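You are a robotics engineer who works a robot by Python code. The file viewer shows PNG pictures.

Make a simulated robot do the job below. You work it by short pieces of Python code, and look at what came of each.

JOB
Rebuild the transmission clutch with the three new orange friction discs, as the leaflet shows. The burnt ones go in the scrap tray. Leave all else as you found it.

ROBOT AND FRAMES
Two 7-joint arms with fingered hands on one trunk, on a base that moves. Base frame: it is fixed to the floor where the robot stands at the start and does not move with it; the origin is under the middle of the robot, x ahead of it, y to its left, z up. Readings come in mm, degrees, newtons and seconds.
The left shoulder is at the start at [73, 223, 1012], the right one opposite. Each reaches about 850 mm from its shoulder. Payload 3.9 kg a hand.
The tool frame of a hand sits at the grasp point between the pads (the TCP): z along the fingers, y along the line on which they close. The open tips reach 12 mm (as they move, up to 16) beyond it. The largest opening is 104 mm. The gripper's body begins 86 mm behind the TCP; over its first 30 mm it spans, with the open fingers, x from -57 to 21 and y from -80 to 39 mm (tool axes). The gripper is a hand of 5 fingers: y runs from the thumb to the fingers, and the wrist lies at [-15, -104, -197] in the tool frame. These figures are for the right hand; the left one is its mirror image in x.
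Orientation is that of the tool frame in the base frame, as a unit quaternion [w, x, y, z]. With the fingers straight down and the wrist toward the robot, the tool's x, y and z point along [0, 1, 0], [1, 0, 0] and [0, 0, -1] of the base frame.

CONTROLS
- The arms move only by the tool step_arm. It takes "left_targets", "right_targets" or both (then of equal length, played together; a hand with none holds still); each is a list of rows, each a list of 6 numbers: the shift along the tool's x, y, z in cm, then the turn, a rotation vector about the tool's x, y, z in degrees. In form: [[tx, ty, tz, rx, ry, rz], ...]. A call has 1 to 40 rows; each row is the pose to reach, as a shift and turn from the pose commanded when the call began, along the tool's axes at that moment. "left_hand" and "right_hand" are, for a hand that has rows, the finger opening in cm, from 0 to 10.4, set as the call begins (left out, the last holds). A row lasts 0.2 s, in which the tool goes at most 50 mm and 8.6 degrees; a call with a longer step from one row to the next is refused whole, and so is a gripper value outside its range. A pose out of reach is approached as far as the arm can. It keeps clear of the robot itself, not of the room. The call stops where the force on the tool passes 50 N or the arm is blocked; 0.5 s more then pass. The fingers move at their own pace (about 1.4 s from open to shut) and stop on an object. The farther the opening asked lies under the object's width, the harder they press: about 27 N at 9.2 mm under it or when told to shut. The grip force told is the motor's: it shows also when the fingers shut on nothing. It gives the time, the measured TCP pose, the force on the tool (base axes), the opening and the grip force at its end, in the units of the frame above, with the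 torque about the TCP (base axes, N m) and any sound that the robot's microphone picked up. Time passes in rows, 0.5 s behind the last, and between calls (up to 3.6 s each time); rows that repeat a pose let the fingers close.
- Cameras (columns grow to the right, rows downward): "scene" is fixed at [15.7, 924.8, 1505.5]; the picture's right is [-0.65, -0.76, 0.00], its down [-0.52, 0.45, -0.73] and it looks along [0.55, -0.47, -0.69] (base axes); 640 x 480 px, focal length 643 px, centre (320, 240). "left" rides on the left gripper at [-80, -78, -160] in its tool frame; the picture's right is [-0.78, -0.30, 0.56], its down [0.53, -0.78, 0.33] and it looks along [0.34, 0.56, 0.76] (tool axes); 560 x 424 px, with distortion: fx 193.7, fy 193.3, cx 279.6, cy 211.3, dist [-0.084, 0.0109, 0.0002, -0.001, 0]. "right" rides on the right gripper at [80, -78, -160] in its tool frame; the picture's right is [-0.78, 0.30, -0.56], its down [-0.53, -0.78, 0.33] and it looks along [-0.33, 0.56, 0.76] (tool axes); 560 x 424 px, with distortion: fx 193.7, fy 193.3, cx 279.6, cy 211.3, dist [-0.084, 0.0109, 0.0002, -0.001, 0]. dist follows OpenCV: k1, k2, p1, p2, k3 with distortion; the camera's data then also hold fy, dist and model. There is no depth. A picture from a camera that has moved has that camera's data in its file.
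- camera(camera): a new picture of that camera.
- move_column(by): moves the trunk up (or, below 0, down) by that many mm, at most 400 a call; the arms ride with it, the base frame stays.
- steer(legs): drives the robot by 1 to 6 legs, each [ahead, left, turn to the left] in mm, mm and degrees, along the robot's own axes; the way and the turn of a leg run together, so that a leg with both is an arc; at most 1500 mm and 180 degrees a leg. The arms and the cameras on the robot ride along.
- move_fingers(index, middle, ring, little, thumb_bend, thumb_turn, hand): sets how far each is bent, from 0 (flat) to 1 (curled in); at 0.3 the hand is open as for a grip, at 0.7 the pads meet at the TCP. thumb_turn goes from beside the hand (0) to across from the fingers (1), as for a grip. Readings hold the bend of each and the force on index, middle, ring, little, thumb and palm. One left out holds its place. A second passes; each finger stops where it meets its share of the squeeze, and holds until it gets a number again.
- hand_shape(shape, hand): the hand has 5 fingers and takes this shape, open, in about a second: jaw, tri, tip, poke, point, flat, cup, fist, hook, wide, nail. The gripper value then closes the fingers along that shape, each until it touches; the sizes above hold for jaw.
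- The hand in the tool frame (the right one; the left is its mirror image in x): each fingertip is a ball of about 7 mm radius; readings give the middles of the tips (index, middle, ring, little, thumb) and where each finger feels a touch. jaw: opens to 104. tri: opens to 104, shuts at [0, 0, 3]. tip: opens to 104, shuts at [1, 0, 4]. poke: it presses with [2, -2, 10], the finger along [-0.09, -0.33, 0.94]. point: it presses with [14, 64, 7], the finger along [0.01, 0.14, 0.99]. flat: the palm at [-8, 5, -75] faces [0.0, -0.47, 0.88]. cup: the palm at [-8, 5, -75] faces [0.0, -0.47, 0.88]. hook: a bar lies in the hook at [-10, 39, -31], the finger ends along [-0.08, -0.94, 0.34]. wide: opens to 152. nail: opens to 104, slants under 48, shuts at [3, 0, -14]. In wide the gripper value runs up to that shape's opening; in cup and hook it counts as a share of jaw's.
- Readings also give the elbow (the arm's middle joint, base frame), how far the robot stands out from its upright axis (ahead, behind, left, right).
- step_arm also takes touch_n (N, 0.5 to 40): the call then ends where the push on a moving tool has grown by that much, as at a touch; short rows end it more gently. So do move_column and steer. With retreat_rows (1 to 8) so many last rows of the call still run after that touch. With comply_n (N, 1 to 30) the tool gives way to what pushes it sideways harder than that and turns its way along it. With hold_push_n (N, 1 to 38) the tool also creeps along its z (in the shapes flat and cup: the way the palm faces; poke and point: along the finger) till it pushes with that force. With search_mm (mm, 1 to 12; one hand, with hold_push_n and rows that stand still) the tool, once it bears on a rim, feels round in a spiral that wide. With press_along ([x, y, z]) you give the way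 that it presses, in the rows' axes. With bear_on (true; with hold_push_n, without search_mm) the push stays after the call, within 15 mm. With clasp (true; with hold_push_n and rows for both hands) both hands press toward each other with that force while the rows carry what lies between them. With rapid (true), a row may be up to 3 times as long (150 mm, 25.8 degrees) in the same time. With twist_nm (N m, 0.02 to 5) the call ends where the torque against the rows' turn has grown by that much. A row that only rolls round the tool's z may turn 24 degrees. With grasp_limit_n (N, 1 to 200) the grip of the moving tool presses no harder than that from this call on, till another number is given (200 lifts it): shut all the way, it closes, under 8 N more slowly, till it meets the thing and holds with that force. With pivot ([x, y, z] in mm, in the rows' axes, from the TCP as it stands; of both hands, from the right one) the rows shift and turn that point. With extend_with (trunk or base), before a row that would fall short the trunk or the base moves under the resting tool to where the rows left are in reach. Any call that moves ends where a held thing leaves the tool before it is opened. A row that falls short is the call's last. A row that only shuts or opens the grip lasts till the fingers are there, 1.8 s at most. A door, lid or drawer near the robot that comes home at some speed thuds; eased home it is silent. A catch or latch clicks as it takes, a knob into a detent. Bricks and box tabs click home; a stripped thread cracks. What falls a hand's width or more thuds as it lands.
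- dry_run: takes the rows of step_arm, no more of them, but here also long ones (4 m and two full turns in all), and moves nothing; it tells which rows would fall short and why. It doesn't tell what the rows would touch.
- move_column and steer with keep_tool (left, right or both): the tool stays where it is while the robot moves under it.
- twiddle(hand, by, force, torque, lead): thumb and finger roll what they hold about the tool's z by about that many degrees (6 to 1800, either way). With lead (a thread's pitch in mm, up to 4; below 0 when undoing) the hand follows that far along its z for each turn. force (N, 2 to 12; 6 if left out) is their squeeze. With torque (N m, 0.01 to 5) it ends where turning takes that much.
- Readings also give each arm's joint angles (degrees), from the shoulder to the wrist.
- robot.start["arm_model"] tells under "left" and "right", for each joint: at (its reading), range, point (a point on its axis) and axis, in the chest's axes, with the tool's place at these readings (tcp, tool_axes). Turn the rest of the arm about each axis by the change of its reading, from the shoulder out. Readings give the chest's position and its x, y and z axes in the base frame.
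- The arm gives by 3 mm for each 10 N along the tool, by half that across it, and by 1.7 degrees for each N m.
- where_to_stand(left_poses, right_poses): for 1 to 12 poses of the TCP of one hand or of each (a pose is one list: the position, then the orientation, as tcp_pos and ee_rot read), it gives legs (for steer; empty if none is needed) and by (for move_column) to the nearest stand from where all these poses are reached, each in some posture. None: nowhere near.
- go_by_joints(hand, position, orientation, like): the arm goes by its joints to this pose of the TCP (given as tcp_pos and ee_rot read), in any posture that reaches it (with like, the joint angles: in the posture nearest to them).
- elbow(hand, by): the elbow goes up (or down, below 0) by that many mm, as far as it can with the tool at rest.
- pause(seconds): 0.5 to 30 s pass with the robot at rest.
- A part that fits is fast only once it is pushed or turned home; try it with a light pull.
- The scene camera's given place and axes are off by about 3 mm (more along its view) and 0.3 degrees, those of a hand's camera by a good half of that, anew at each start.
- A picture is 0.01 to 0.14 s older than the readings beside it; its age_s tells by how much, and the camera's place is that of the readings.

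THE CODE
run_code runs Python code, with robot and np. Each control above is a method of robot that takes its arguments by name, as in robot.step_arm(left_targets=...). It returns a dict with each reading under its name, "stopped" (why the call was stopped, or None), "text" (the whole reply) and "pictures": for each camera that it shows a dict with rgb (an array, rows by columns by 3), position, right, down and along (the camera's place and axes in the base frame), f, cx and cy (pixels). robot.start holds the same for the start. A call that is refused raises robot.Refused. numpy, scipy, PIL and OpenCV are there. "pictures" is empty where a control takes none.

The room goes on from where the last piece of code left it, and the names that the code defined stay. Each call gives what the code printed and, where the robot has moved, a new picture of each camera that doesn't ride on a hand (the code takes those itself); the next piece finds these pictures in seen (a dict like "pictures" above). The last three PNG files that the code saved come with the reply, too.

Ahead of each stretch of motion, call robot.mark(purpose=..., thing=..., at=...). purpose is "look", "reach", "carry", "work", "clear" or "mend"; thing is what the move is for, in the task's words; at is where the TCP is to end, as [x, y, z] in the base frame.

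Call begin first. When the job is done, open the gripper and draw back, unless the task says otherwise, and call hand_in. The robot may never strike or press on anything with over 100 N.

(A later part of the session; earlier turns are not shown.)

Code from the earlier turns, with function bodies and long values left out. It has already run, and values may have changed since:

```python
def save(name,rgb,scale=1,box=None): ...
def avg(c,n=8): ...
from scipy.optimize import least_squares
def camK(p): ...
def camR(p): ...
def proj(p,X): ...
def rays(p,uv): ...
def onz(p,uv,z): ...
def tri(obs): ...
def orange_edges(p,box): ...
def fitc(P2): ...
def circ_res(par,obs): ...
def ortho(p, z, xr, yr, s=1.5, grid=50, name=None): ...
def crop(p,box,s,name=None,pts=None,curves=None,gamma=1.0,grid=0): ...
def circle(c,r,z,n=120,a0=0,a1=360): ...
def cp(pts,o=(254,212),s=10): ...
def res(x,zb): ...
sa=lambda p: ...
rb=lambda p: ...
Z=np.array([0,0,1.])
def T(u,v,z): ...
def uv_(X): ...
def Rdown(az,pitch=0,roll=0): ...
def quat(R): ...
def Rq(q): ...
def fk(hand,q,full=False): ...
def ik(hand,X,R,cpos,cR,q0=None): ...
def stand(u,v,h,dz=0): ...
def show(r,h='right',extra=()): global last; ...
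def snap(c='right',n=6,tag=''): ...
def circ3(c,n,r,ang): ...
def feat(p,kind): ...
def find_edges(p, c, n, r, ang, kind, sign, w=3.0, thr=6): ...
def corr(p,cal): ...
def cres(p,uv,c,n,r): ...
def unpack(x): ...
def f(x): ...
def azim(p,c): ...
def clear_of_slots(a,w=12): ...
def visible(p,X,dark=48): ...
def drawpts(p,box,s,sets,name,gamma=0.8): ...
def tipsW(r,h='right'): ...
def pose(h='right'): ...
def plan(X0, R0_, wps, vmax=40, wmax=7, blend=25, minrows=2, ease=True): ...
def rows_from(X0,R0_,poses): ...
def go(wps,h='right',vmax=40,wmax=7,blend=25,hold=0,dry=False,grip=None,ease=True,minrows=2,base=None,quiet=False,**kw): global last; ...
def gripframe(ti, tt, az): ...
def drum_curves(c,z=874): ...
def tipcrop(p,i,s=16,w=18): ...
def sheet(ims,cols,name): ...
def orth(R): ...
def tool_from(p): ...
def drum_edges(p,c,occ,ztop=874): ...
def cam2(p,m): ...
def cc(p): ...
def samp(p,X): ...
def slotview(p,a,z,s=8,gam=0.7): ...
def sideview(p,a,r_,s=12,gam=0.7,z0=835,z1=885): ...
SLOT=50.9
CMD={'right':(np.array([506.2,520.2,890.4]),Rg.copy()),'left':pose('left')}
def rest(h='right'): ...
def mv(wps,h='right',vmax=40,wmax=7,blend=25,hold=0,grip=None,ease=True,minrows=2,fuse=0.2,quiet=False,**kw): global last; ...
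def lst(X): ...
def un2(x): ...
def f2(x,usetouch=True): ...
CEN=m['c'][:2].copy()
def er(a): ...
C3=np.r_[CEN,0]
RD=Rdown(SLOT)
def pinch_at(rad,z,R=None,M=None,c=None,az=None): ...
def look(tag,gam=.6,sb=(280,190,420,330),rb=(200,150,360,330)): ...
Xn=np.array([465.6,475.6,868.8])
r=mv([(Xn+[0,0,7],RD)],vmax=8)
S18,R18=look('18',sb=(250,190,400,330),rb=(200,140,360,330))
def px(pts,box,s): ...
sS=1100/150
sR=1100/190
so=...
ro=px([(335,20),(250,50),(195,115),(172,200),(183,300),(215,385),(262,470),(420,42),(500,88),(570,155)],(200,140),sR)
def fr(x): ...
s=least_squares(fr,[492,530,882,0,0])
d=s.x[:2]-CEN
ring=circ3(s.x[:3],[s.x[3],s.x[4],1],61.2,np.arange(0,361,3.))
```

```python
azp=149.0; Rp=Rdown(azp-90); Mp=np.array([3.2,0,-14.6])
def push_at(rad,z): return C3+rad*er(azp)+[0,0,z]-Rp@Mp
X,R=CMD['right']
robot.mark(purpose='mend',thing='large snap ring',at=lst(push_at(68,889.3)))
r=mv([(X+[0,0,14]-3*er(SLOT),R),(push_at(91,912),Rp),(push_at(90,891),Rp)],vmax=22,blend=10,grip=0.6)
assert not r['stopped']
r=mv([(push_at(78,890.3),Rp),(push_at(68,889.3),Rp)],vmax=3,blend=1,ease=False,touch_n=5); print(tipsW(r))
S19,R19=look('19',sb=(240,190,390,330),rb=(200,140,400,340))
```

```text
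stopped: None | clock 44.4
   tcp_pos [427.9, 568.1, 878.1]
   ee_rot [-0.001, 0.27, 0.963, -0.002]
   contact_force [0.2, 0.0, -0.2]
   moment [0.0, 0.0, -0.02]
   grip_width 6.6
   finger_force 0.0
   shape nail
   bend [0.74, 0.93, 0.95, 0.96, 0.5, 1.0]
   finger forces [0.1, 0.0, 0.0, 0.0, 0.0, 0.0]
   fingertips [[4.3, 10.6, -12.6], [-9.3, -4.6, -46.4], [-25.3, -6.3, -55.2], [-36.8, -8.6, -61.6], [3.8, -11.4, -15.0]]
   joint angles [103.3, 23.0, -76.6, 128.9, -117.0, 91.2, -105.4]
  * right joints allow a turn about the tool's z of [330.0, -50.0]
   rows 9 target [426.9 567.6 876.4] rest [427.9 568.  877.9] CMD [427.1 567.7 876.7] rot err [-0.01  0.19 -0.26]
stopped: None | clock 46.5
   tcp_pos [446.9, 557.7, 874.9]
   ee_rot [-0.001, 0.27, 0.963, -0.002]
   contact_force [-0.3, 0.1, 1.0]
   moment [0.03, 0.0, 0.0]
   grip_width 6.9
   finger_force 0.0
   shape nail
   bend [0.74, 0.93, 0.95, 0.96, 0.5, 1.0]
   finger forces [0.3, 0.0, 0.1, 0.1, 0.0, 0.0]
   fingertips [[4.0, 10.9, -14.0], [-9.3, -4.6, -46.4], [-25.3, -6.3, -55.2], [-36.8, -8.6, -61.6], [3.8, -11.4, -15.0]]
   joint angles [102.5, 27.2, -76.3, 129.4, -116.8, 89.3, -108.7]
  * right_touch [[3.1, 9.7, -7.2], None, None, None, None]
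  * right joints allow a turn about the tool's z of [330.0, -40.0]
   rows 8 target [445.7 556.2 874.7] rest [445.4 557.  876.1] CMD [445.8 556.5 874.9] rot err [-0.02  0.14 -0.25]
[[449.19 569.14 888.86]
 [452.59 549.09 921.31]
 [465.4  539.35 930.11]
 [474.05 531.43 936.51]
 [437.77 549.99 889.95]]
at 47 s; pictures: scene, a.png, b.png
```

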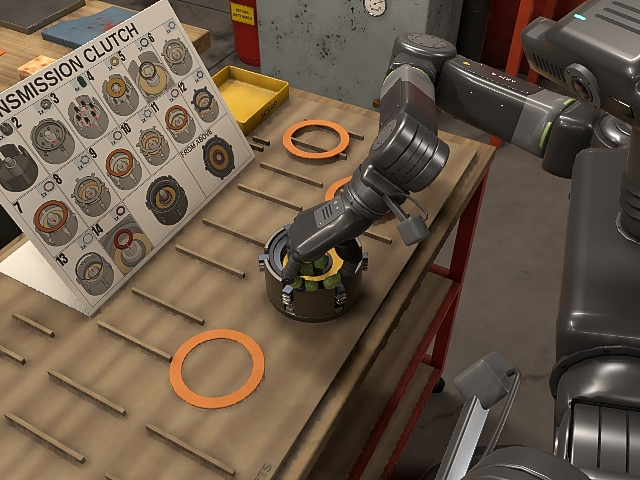

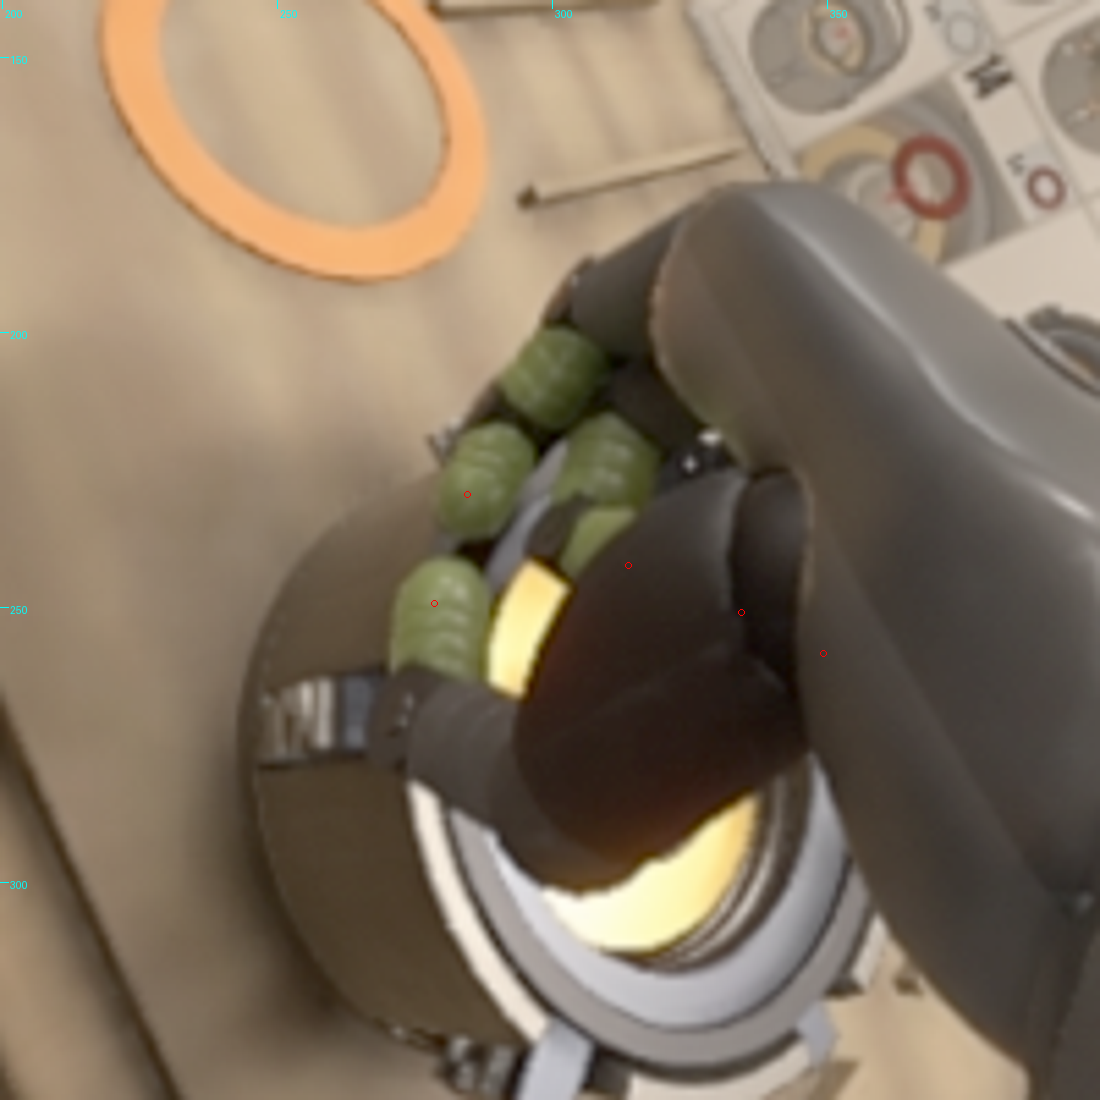

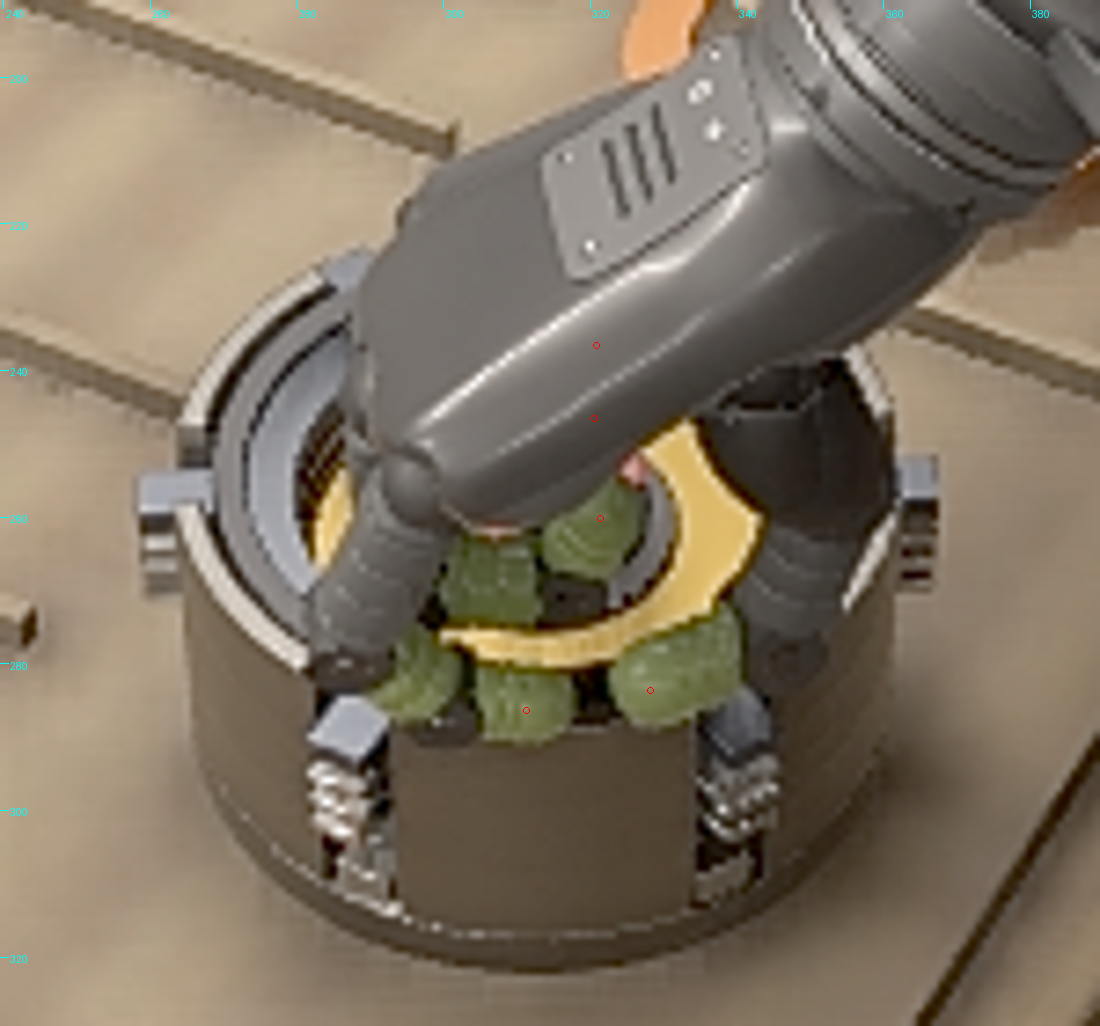

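```python
X,R=CMD['right']
Xn=pinch_at(61,925,M=np.zeros(3))
robot.mark(purpose='reach',thing='pressure plate',at=lst(pinch_at(61,874,M=np.zeros(3))))
r=mv([(X+[0,0,30],R),(Xn,RD)],vmax=30,blend=20)
assert not r['stopped']
r=robot.hand_shape(shape='tri',hand='right'); show(r)
r=mv([(Xn-[0,0,22],RD)],vmax=4,ease=False,grip=4.0,hold=1); print(tipsW(r))
S20,R20=look('20',sb=(250,170,410,330),rb=(170,120,390,350))
```

```text
stopped: None | clock 48.2
   tcp_pos [463.7, 476.8, 925.6]
   ee_rot [0.0, 0.335, 0.942, 0.001]
   contact_force [0.8, 0.0, 1.2]
   moment [0.02, -0.01, -0.03]
   grip_width 6.8
   finger_force 0.0
   shape nail
   bend [0.74, 0.93, 0.95, 0.96, 0.5, 1.0]
   finger forces [0.1, 0.1, 0.0, 0.0, 0.1, 0.0]
   fingertips [[3.5, 10.9, -12.8], [-9.3, -4.6, -46.4], [-25.3, -6.3, -55.2], [-36.8, -8.6, -61.6], [3.8, -11.4, -15.0]]
   joint angles [108.0, 39.5, -67.4, 138.3, -104.4, 96.1, -104.9]
  * right joints allow a turn about the tool's z of [300.0, -50.0]
   rows 6 target [462.8 475.5 925. ] rest [463.5 476.1 925.7] CMD [463.  475.7 925.1] rot err [ 0.14 -0.13 -0.1 ]
stopped: None | clock 49.1
   tcp_pos [463.7, 476.4, 925.1]
   ee_rot [0.0, 0.335, 0.942, 0.0]
   contact_force [0.4, 0.3, 0.0]
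   moment [-0.01, -0.01, -0.02]
   grip_width 94.9
   finger_force 0.0
   shape tri
   bend [0.33, 0.33, 0.95, 0.96, 0.34, 0.97]
   finger forces [0.1, 0.0, 0.1, 0.0, 0.1, 0.0]
   fingertips [[7.0, 55.5, 2.9], [-8.9, 55.6, 4.2], [-25.3, -6.3, -55.2], [-36.8, -8.6, -61.6], [0.8, -57.9, 1.9]]
   joint angles [107.9, 39.5, -67.4, 138.3, -104.3, 96.0, -104.9]
stopped: None | clock 50.8
   tcp_pos [462.9, 476.2, 904.0]
   ee_rot [0.0, 0.335, 0.942, 0.0]
   contact_force [0.2, 0.4, -1.3]
   moment [0.01, 0.03, 0.02]
   grip_width 40.9
   finger_force 0.2
   shape tri
   bend [0.54, 0.54, 0.95, 0.96, 0.54, 1.0]
   finger forces [0.1, 0.0, 0.0, 0.0, 0.0, 0.1]
   fingertips [[9.8, 26.7, 3.9], [-8.5, 28.1, 4.4], [-25.3, -6.3, -55.2], [-36.8, -8.6, -61.6], [0.1, -28.1, 3.3]]
   joint angles [105.3, 40.0, -69.5, 140.0, -108.3, 95.0, -104.1]
  * right joints allow a turn about the tool's z of [310.0, -50.0]
   rows 7 target [462.8 475.5 903. ] rest [462.9 475.7 904.5] CMD [462.8 475.6 903.2] rot err [ 0.1  -0.04 -0.11]
[[472.16 503.09 900.1 ]
 [487.23 492.62 899.6 ]
 [478.54 455.34 959.2 ]
 [486.01 446.3  965.6 ]
 [445.08 454.47 900.7 ]]
at 51 s; pictures: scene, a.png, b.png
```

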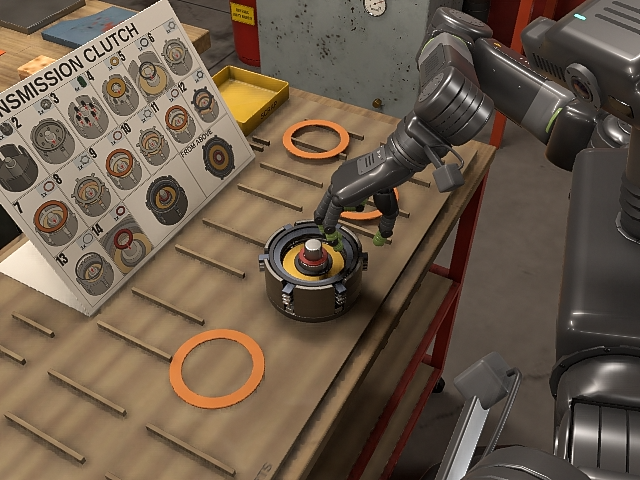

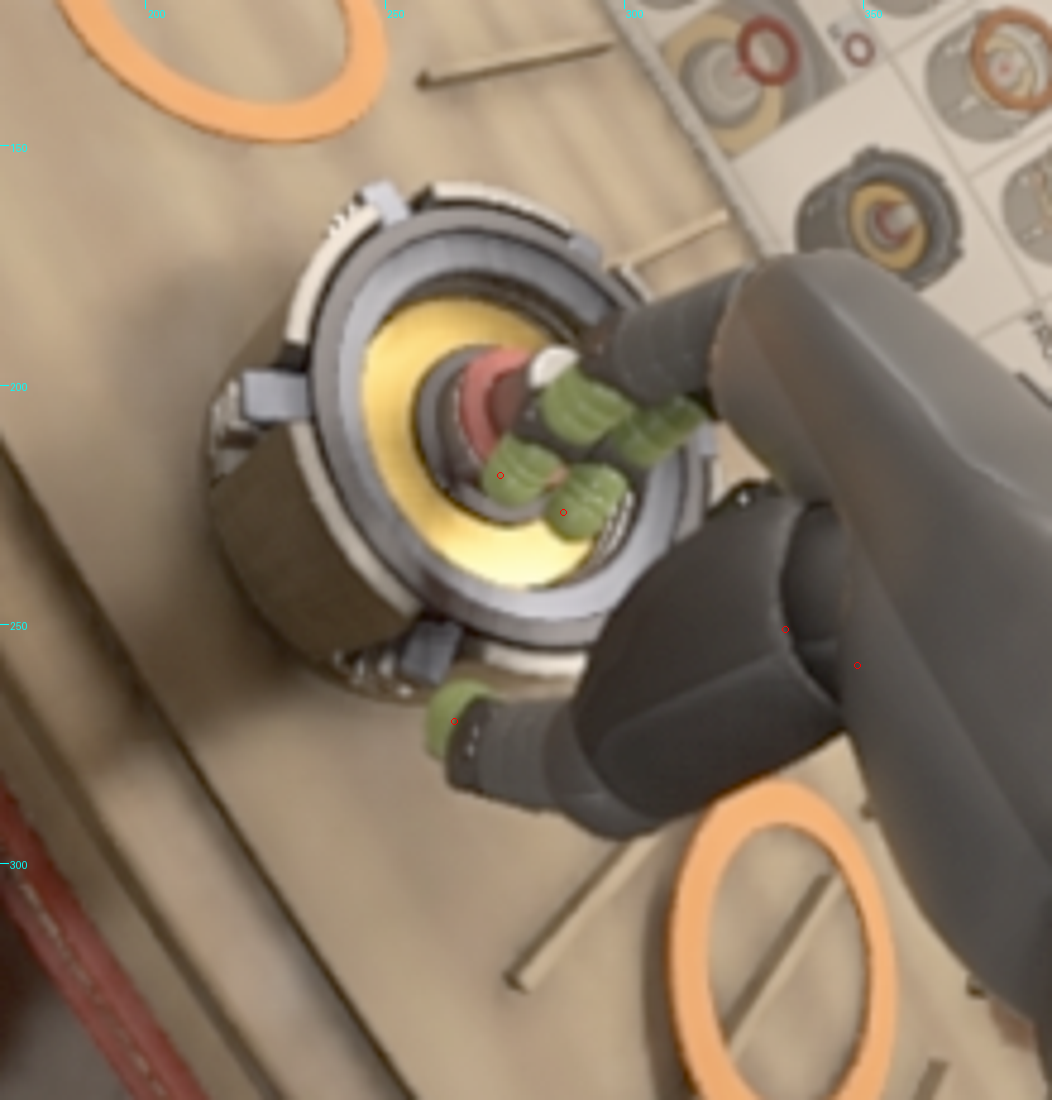

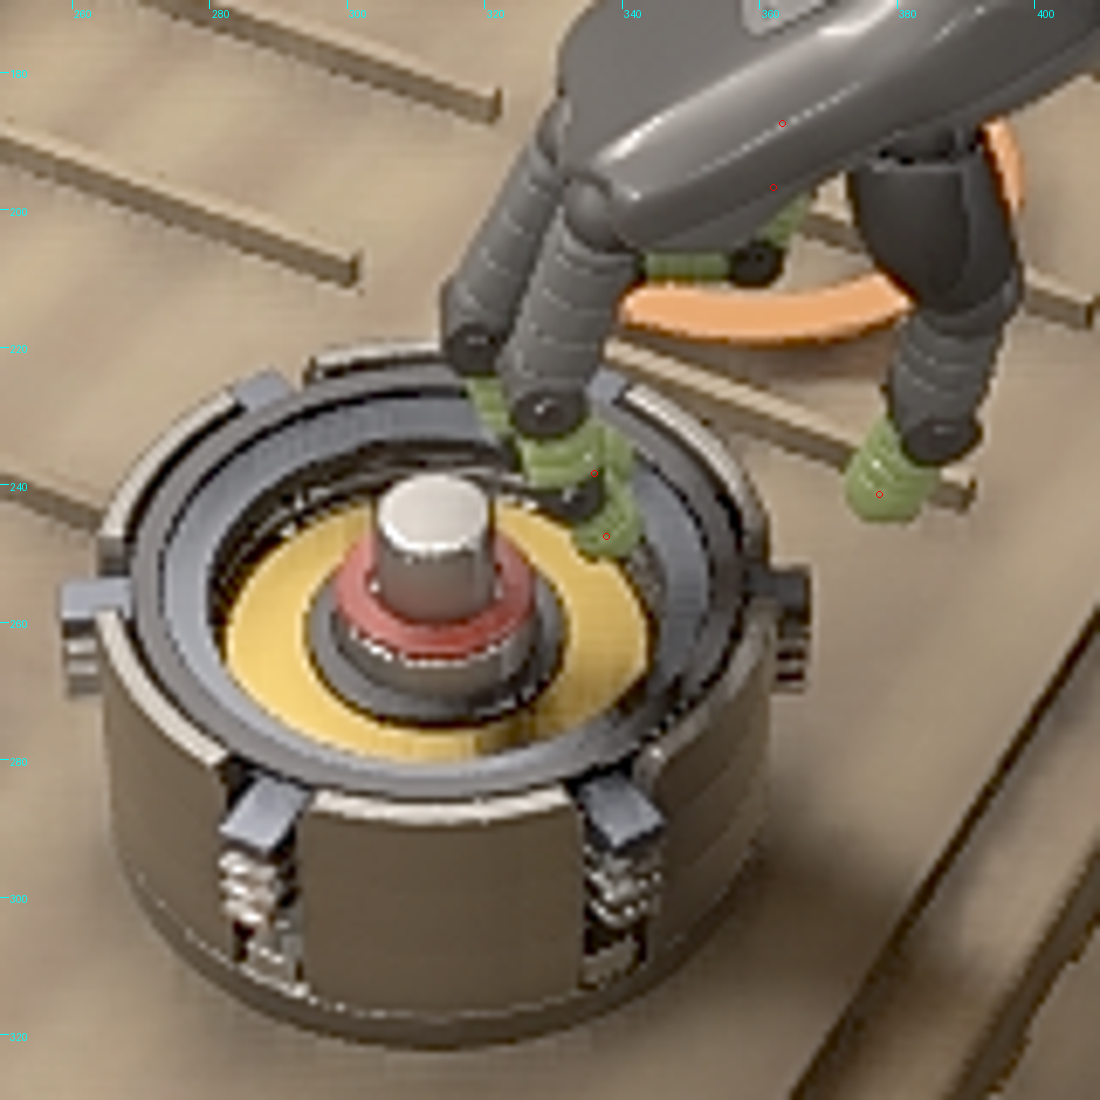

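```python
def tri_pose(zc,r_thumb,half,yaw=-3.0,c=None,az=None):
    az=SLOT if az is None else az; c=C3 if c is None else np.r_[c[:2],0]
    R=Rdown(az+yaw); return c-r_thumb*er(az)+[0,0,zc]-R@np.array([0.2,-half,3.8]),R
Xp,Rp=tri_pose(871.2,86.0,25.0)
robot.mark(purpose='reach',thing='pressure plate',at=lst(Xp))
r=mv([(Xp+[0,0,13],Rp)],vmax=4,grip=3.45,grasp_limit_n=24)
assert not r['stopped']
r=mv([(Xp,Rp)],vmax=2,ease=False,touch_n=2.5); print(tipsW(r))
S21,R21=look('21',sb=(250,170,410,330),rb=(200,140,360,330))
```

```text
stopped: None | clock 52.3
   tcp_pos [463.8, 475.4, 889.3]
   ee_rot [0.001, 0.361, 0.933, -0.003]
   contact_force [0.3, -0.5, -0.2]
   moment [0.02, 0.01, 0.03]
   grip_width 34.7
   finger_force 0.2
   shape tri
   bend [0.56, 0.57, 0.95, 0.96, 0.56, 1.0]
   finger forces [0.0, 0.1, 0.1, 0.0, 0.0, 0.1]
   fingertips [[9.1, 25.6, 3.9], [-8.9, 25.8, 4.3], [-25.3, -6.3, -55.2], [-35.9, -8.5, -61.0], [0.6, -24.7, 3.0]]
   joint angles [103.9, 39.3, -71.7, 140.9, -111.4, 96.5, -100.1]
  * right joints allow a turn about the tool's z of [310.0, -50.0]
   rows 6 target [463.9 474.5 888. ] rest [463.7 474.8 888. ] CMD [463.9 474.7 888.1] rot err [-0.23  0.   -0.15]
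stopped: None | clock 54.0
   tcp_pos [463.7, 473.5, 875.6]
   ee_rot [0.001, 0.36, 0.933, -0.003]
   contact_force [0.3, 0.2, -0.1]
   moment [-0.02, 0.04, 0.05]
   grip_width 34.7
   finger_force 0.1
   shape tri
   bend [0.56, 0.57, 0.95, 0.96, 0.56, 1.0]
   finger forces [0.1, 0.4, 0.0, 0.0, 0.0, 0.0]
   fingertips [[9.1, 25.6, 3.9], [-8.9, 25.8, 4.3], [-25.3, -6.3, -55.2], [-35.9, -8.5, -61.0], [0.6, -24.7, 3.0]]
   joint angles [102.2, 39.8, -73.3, 141.8, -114.1, 95.8, -99.9]
  * right_touch [None, [-12.0, 18.9, 3.5], None, None, None]
  * right joints allow a turn about the tool's z of [310.0, -50.0]
   rows 7 target [463.9 474.5 875. ] rest [463.2 472.2 874.8] CMD [463.8 474.2 875. ] rot err [-0.37  0.04 -0.08]
[[474.15 498.55 871.54]
 [487.62 486.61 871.21]
 [478.23 452.19 930.93]
 [484.6  443.47 936.78]
 [446.66 455.59 872.72]]
at 54 s; pictures: scene, a.png, b.png
```

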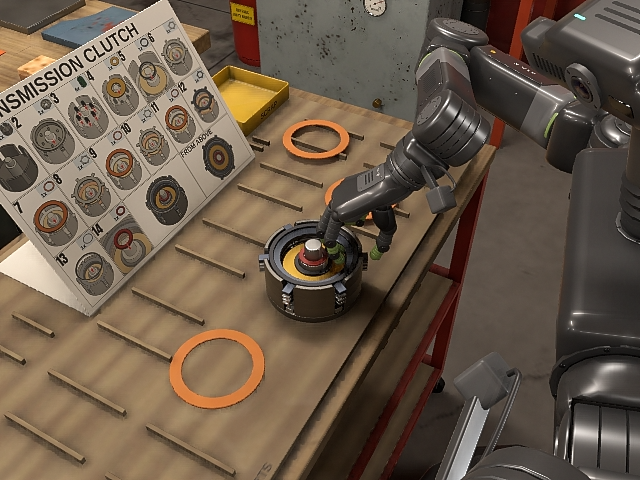

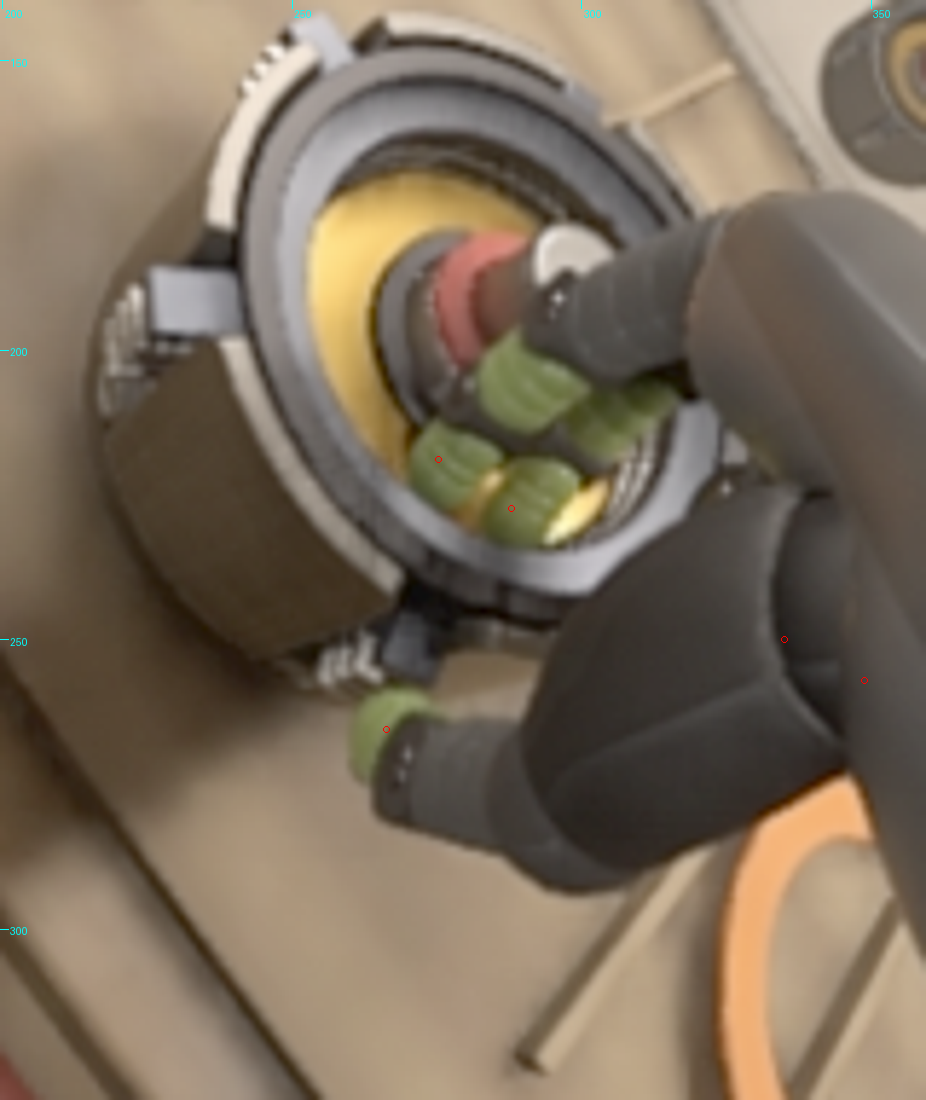

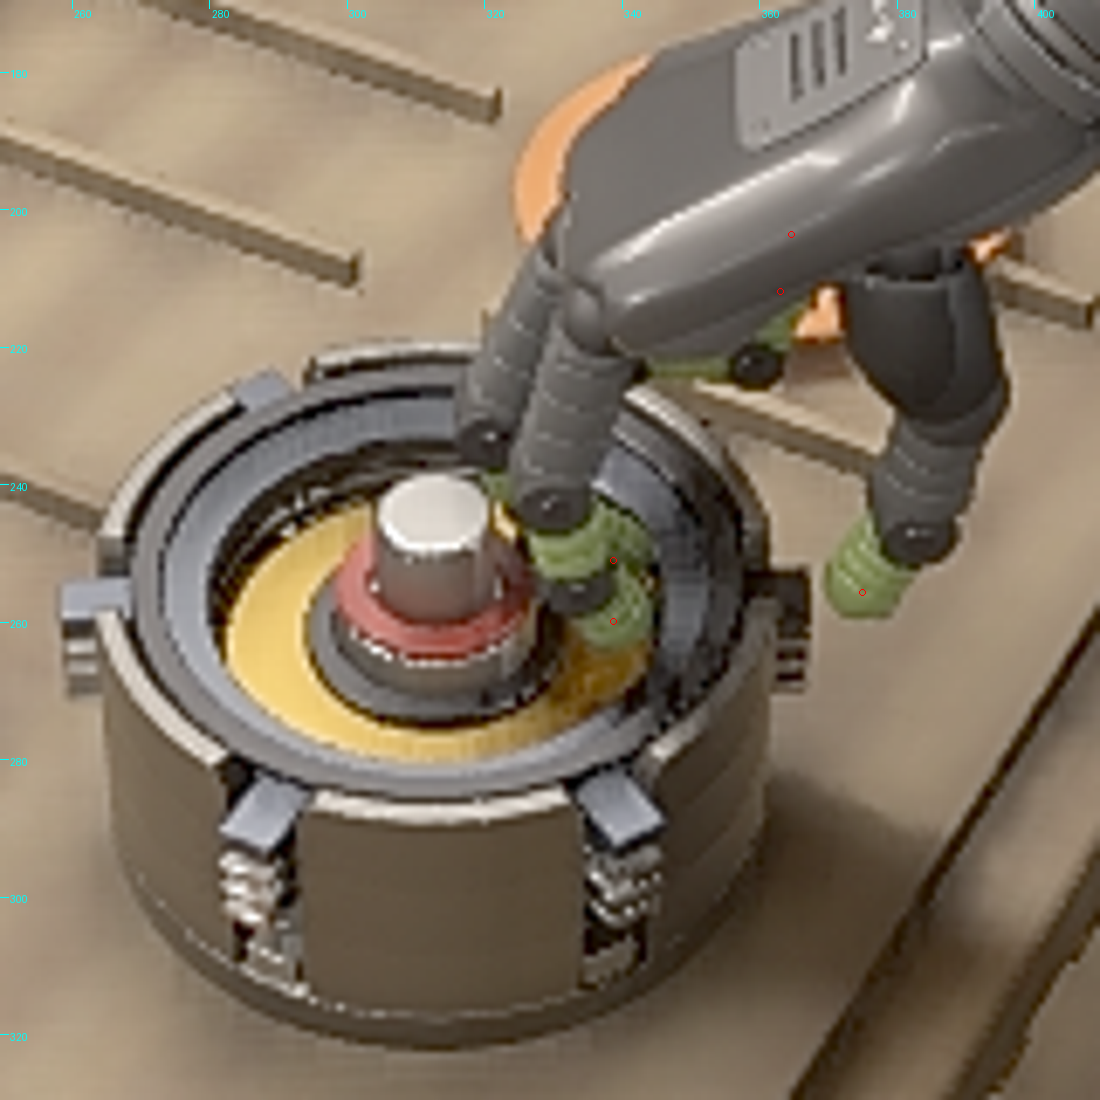

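```python
def tabbox(a,z0,z1,c=None):
    c=C3 if c is None else np.r_[c[:2],0]; e=er(a); t=np.array([-e[1],e[0],0])
    return np.array([c+61*e+5.5*t+z1*Z,c+76*e+5.5*t+z1*Z,c+76*e-5.5*t+z1*Z,c+61*e-5.5*t+z1*Z,c+76*e-5.5*t+z1*Z,c+76*e-5.5*t+z0*Z,c+76*e+5.5*t+z0*Z,c+76*e+5.5*t+z1*Z])
want=C3-86*er(SLOT)+871.2*Z
cv=[(tabbox(SLOT+180,868.2,874.2),(0,255,255,255))]
a=crop(cc(S21),(345,232,390,277),12,gamma=.6,curves=cv,pts=[(want,'blue'),(tipsW(last),'red')])
b=crop(cc(R21),(245,235,290,280),12,gamma=.6,curves=cv,pts=[(want,'blue'),(tipsW(last),'red')])
sheet([a,b],2,'a.png')
```

```text
at 54 s; pictures: a.png
```

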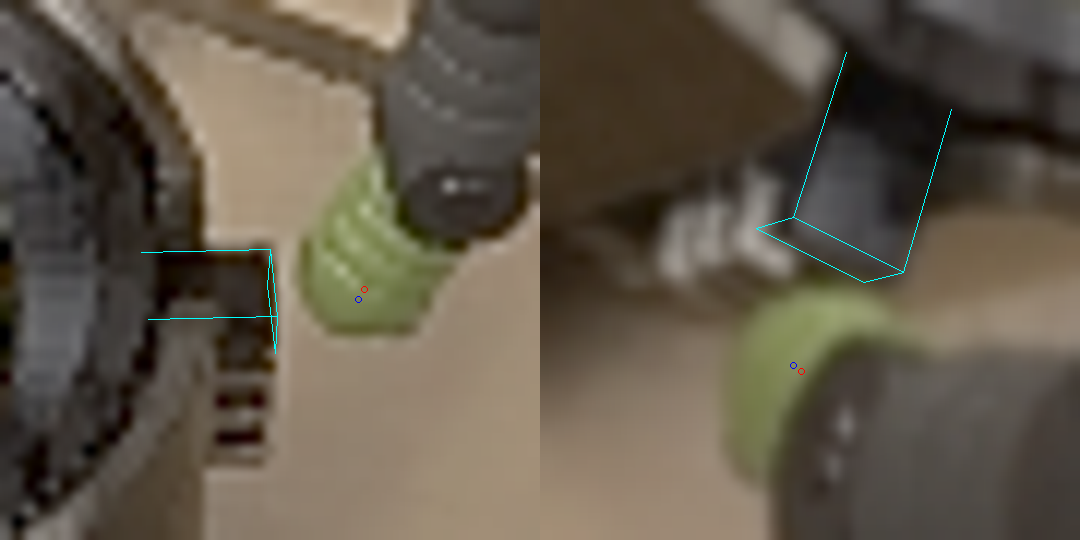

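```python
X,R=CMD['right']
Xn=X+2.0*R[:,0]+0.7*er(SLOT)-[0,0,1.7]
robot.mark(purpose='reach',thing='pressure plate',at=lst(Xn))
r=mv([(Xn,R)],ease=False,minrows=1,fuse=0)
robot.mark(purpose='work',thing='pressure plate',at=lst(Xn))
r=mv([(Xn,R)],ease=False,minrows=1,hold=1,grip=1.5,grasp_limit_n=24,fuse=0); print(tipsW(r))
S22,R22=look('22',sb=(250,170,410,330),rb=(200,140,360,330))
```

```text
stopped: None | clock 55.1
   tcp_pos [462.9, 476.2, 873.7]
   ee_rot [0.002, 0.361, 0.933, -0.003]
   contact_force [0.4, -1.4, 1.4]
   moment [0.09, -0.08, -0.06]
   grip_width 33.7
   finger_force 0.1
   shape tri
   bend [0.56, 0.58, 0.95, 0.96, 0.56, 1.0]
   finger forces [0.0, 2.1, 0.0, 0.0, 0.0, 0.0]
   fingertips [[9.1, 25.6, 3.9], [-9.1, 23.2, 4.0], [-25.3, -6.3, -55.2], [-35.9, -8.5, -61.0], [0.6, -24.7, 3.0]]
   joint angles [102.0, 39.1, -73.7, 141.6, -114.9, 95.9, -99.5]
  * right_touch [None, [-6.6, 44.8, -4.5], None, None, None]
  * right joints allow a turn about the tool's z of [310.0, -50.0]
   rows 1 target [462.8 476.1 873.3] rest [463.8 475.  873.2] CMD [462.8 476.1 873.3] rot err [-0.09 -0.11 -0.26]
stopped: None | clock 56.5
   tcp_pos [461.4, 478.4, 883.2]
   ee_rot [0.001, 0.362, 0.932, 0.007]
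   contact_force [-11.3, 9.9, 20.6]
   moment [-0.29, -0.64, -0.94]
   grip_width 19.2
   finger_force 12.8
   shape tri
   bend [0.7, 0.7, 1.0, 1.0, 0.63, 1.0]
   finger forces [0.0, 0.0, 0.0, 0.0, 0.0, 0.1]
   fingertips [[7.3, 10.9, 2.0], [-10.0, 10.1, 0.3], [-24.3, -7.5, -62.2], [-36.9, -7.1, -67.2], [-1.2, -6.9, -1.6]]
   joint angles [102.7, 39.0, -72.8, 141.6, -114.3, 96.0, -99.1]
  * left_mean force [0.08, -0.04, 0.12]
  * right_mean force [-0.41, 0.1, 7.22]
  * right joints allow a turn about the tool's z of [310.0, -50.0]
   rows 2 target [462.8 476.1 873.3] rest [460.1 478.7 881.7] CMD [462.8 476.1 873.3] rot err [ 0.15 -0.79 -0.5 ]
[[463.38 491.39 881.37]
 [475.6  479.11 883.01]
 [473.84 455.7  945.21]
 [483.37 447.43 950.18]
 [457.62 472.48 884.7 ]]
at 57 s; pictures: scene, a.png, b.png
```

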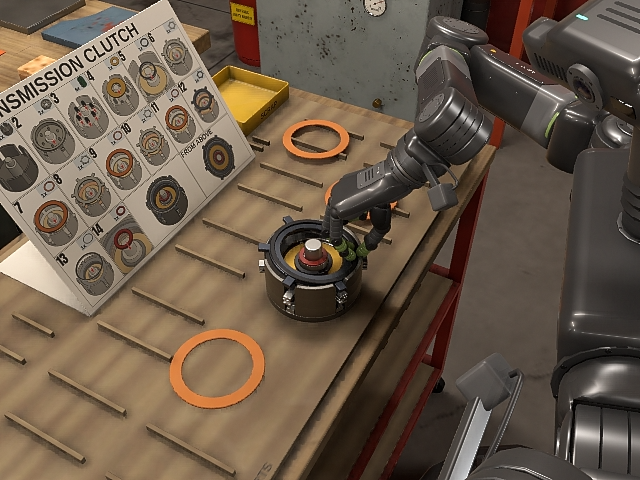

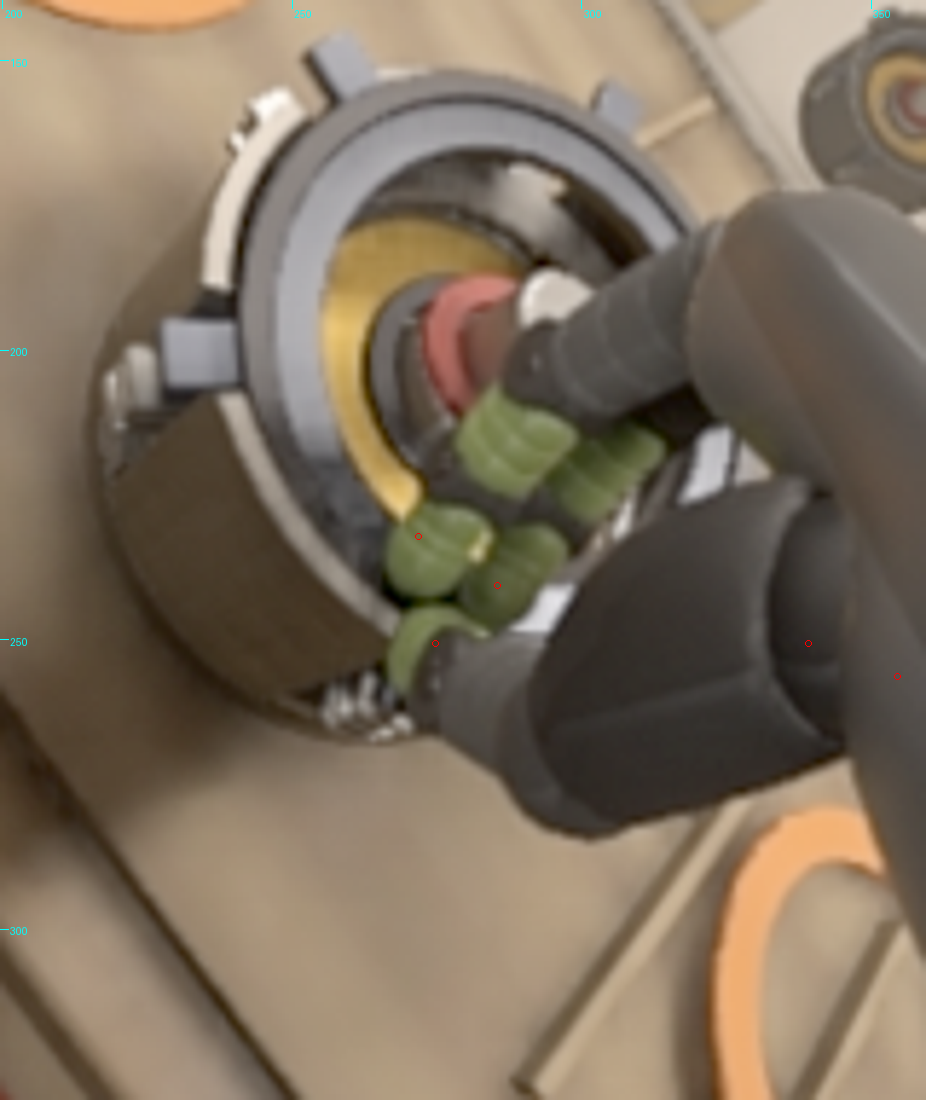

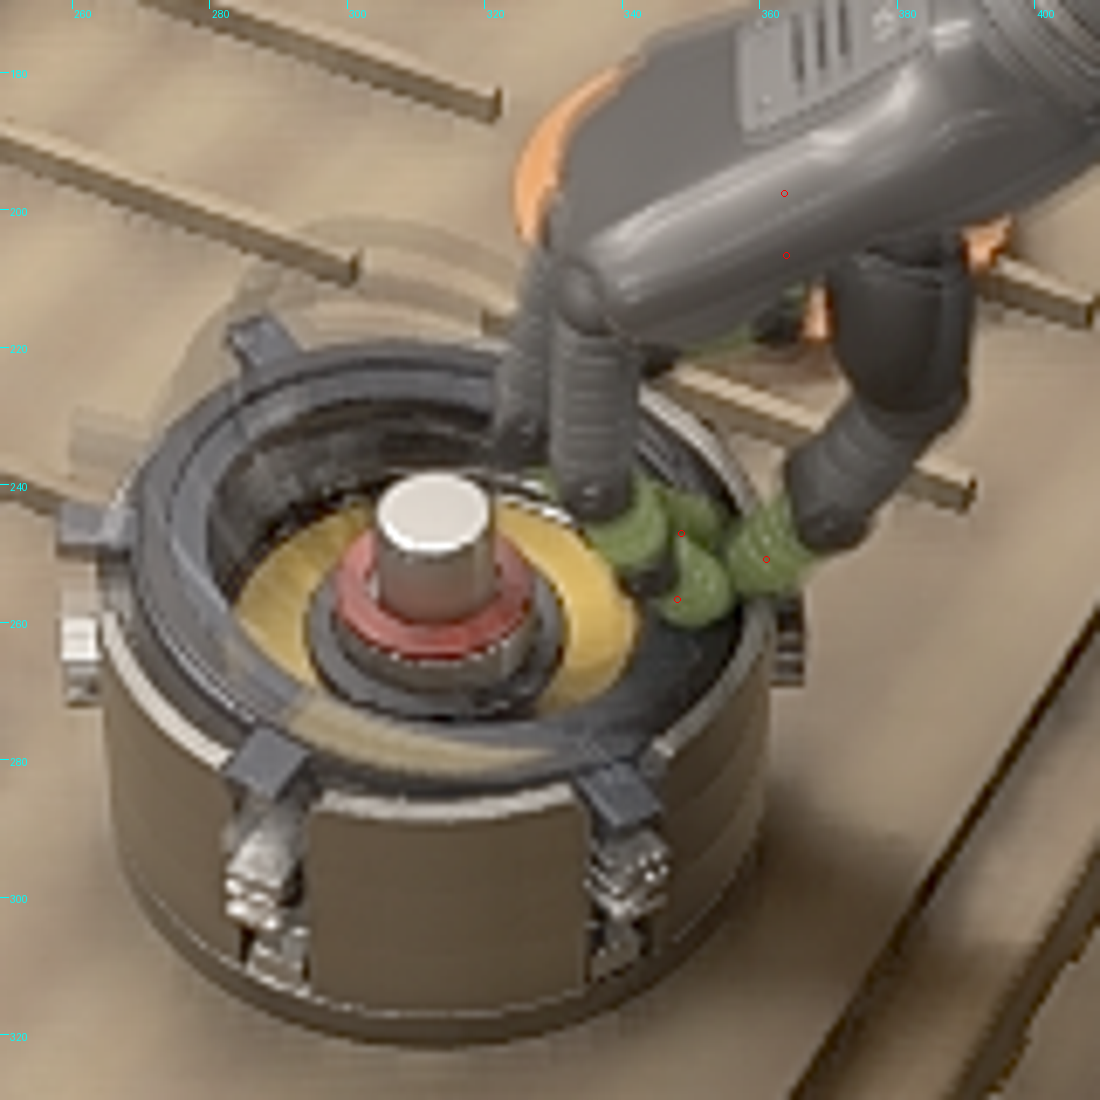

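```python
r=robot.pause(seconds=0.5); show(r); print(tipsW(r), rest()[0])
S23,R23=look('23',sb=(250,190,400,330),rb=(200,130,360,300))
```

```text
stopped: None | clock 57.8
   tcp_pos [464.2, 477.6, 882.9]
   ee_rot [0.001, 0.36, 0.933, 0.01]
   contact_force [0.5, 1.4, 20.8]
   moment [0.24, -0.08, 0.0]
   grip_width 13.6
   finger_force 0.1
   shape tri
   bend [0.69, 0.68, 0.95, 0.97, 0.65, 1.0]
   finger forces [12.2, 6.3, 0.0, 0.1, 0.1, 0.0]
   fingertips [[8.2, 10.8, 2.4], [-8.8, 11.0, 1.5], [-24.6, -6.9, -55.0], [-35.8, -8.3, -62.2], [0.4, -16.9, 3.6]]
   joint angles [102.8, 39.4, -72.6, 141.6, -114.4, 95.7, -99.5]
  * left_mean force [-0.45, 0.12, -0.15]
  * right_mean force [0.11, 1.55, 21.27]
  * right_touch [[10.2, 10.6, 9.9], [-9.4, 9.3, 9.9], None, None, None]
[[465.4  491.15 880.75]
 [478.12 479.86 881.57]
 [477.29 454.98 937.62]
 [484.58 446.29 944.74]
 [452.59 465.42 878.98]] [464.52 478.4  883.78]
at 58 s; pictures: scene, a.png, b.png
```

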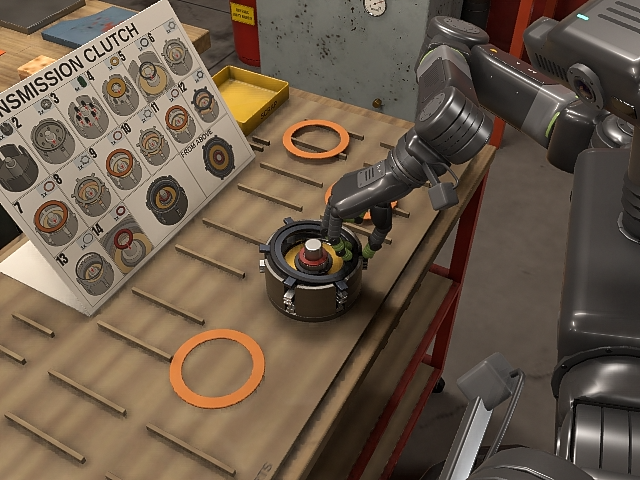

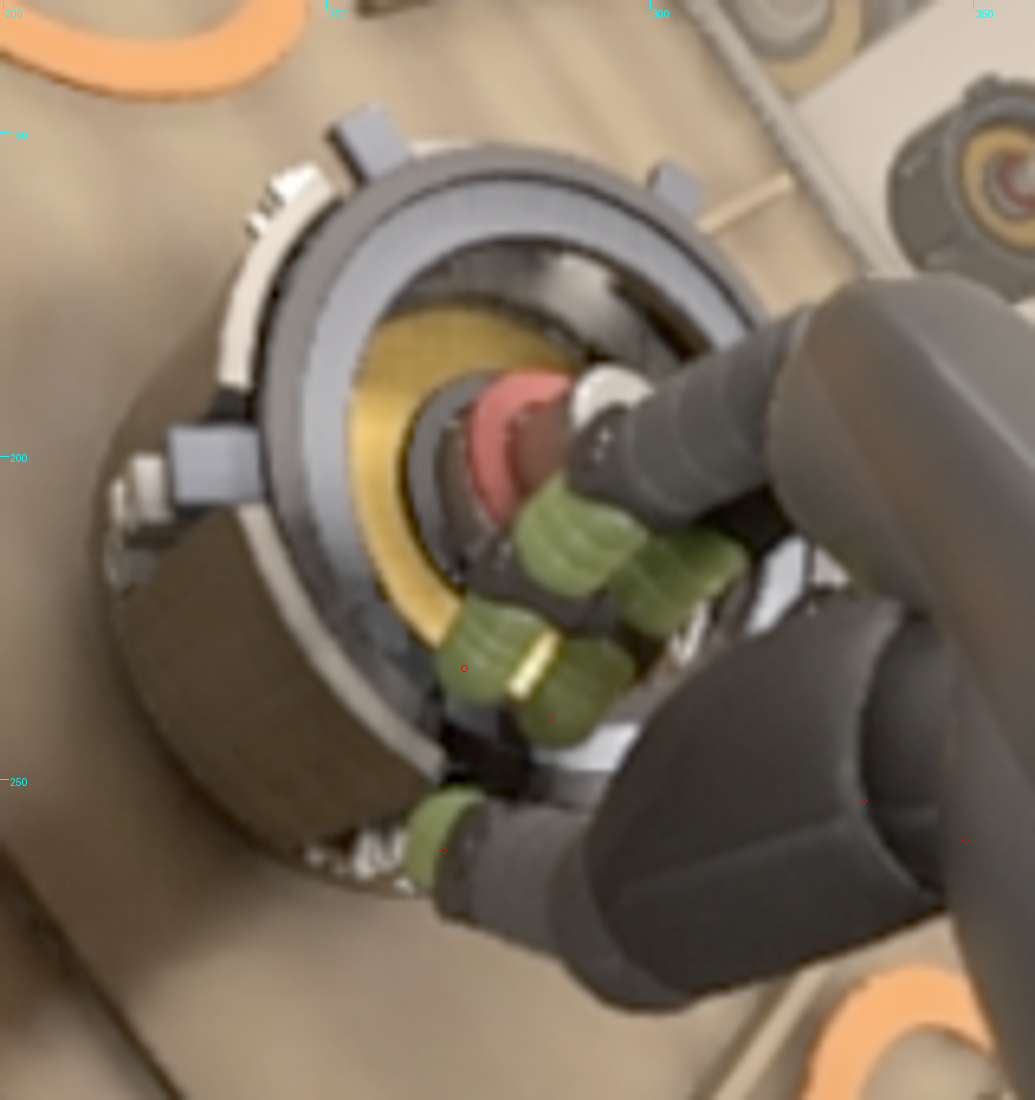

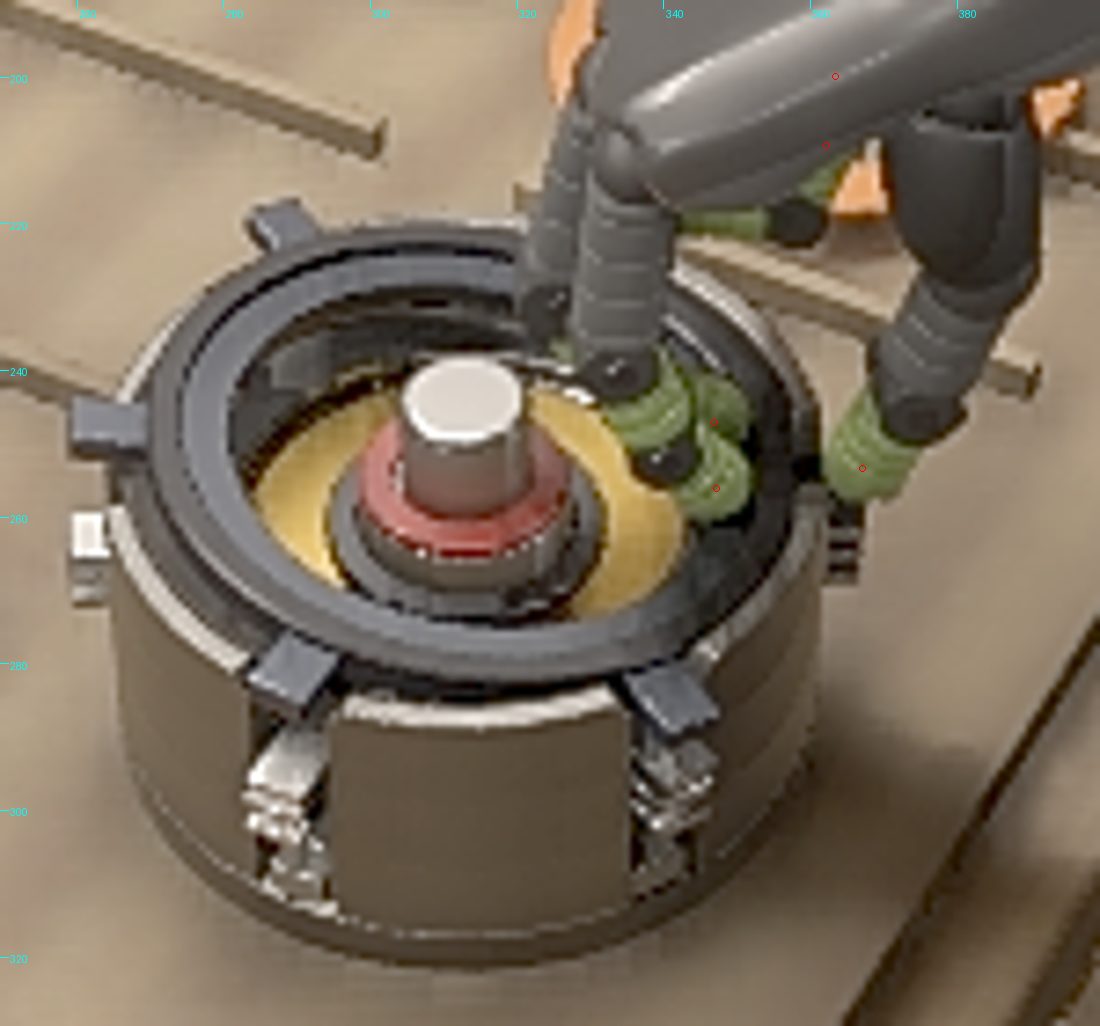

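```python
X,R=CMD['right']
Xn=np.array([X[0],X[1],905.])
robot.mark(purpose='mend',thing='pressure plate',at=lst(Xn))
r=mv([(np.array([X[0],X[1],888.]),R)],vmax=2.5,ease=False,fuse=0)
r=mv([(Xn,R)],vmax=6,grip=3.4,hold=1)
S24,R24=look('24',sb=(250,190,400,330),rb=(200,130,360,300),gam=.5)
```

```text
stopped: stopped in row 6 (right hand): the held thing left the tool; the commanded pose is now the measured one | clock 59.4
   tcp_pos [463.6, 476.9, 885.7]
   ee_rot [0.001, 0.36, 0.933, 0.001]
   contact_force [-0.8, -1.0, 5.0]
   moment [0.01, -0.07, -0.01]
   grip_width 13.7
   finger_force 0.1
   shape tri
   bend [0.64, 0.67, 0.95, 0.96, 0.65, 1.0]
   finger forces [0.0, 5.4, 0.0, 0.0, 0.0, 0.0]
   fingertips [[9.0, 14.1, 4.0], [-8.8, 12.9, 3.0], [-25.6, -7.0, -56.0], [-35.8, -8.3, -62.2], [0.3, -15.0, 2.6]]
   joint angles [103.3, 39.0, -72.2, 140.9, -112.7, 96.3, -100.0]
  * right_touch [None, [-7.6, 10.4, 10.4], None, None, None]
  * right joints allow a turn about the tool's z of [310.0, -50.0]
  * stopped in row 6 (right hand) the held thing left the tool; the commanded pose is now the measured one
   rows 6 target [462.8 476.1 888. ] rest [462.4 475.4 885.1] CMD [462.8 476.1 885.4] rot err [-0.   -0.2  -0.16]
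stopped: None | clock 61.0
   tcp_pos [462.5, 477.5, 903.5]
   ee_rot [0.001, 0.36, 0.933, -0.002]
   contact_force [-0.4, 0.8, 0.0]
   moment [0.01, 0.0, 0.02]
   grip_width 33.9
   finger_force 0.1
   shape tri
   bend [0.57, 0.57, 0.95, 0.96, 0.57, 1.0]
   finger forces [0.1, 0.0, 0.1, 0.0, 0.1, 0.0]
   fingertips [[8.5, 23.6, 4.7], [-8.8, 24.2, 3.8], [-25.6, -7.0, -56.0], [-35.8, -8.3, -62.2], [0.0, -24.9, 2.9]]
   joint angles [105.6, 38.4, -70.1, 139.7, -109.0, 97.4, -100.5]
  * right joints allow a turn about the tool's z of [310.0, -50.0]
   rows 7 target [462.8 476.1 905. ] rest [463.9 476.  903. ] CMD [462.9 476.2 904.7] rot err [-0.02 -0.06 -0.22]
at 61 s; pictures: scene, a.png, b.png
```

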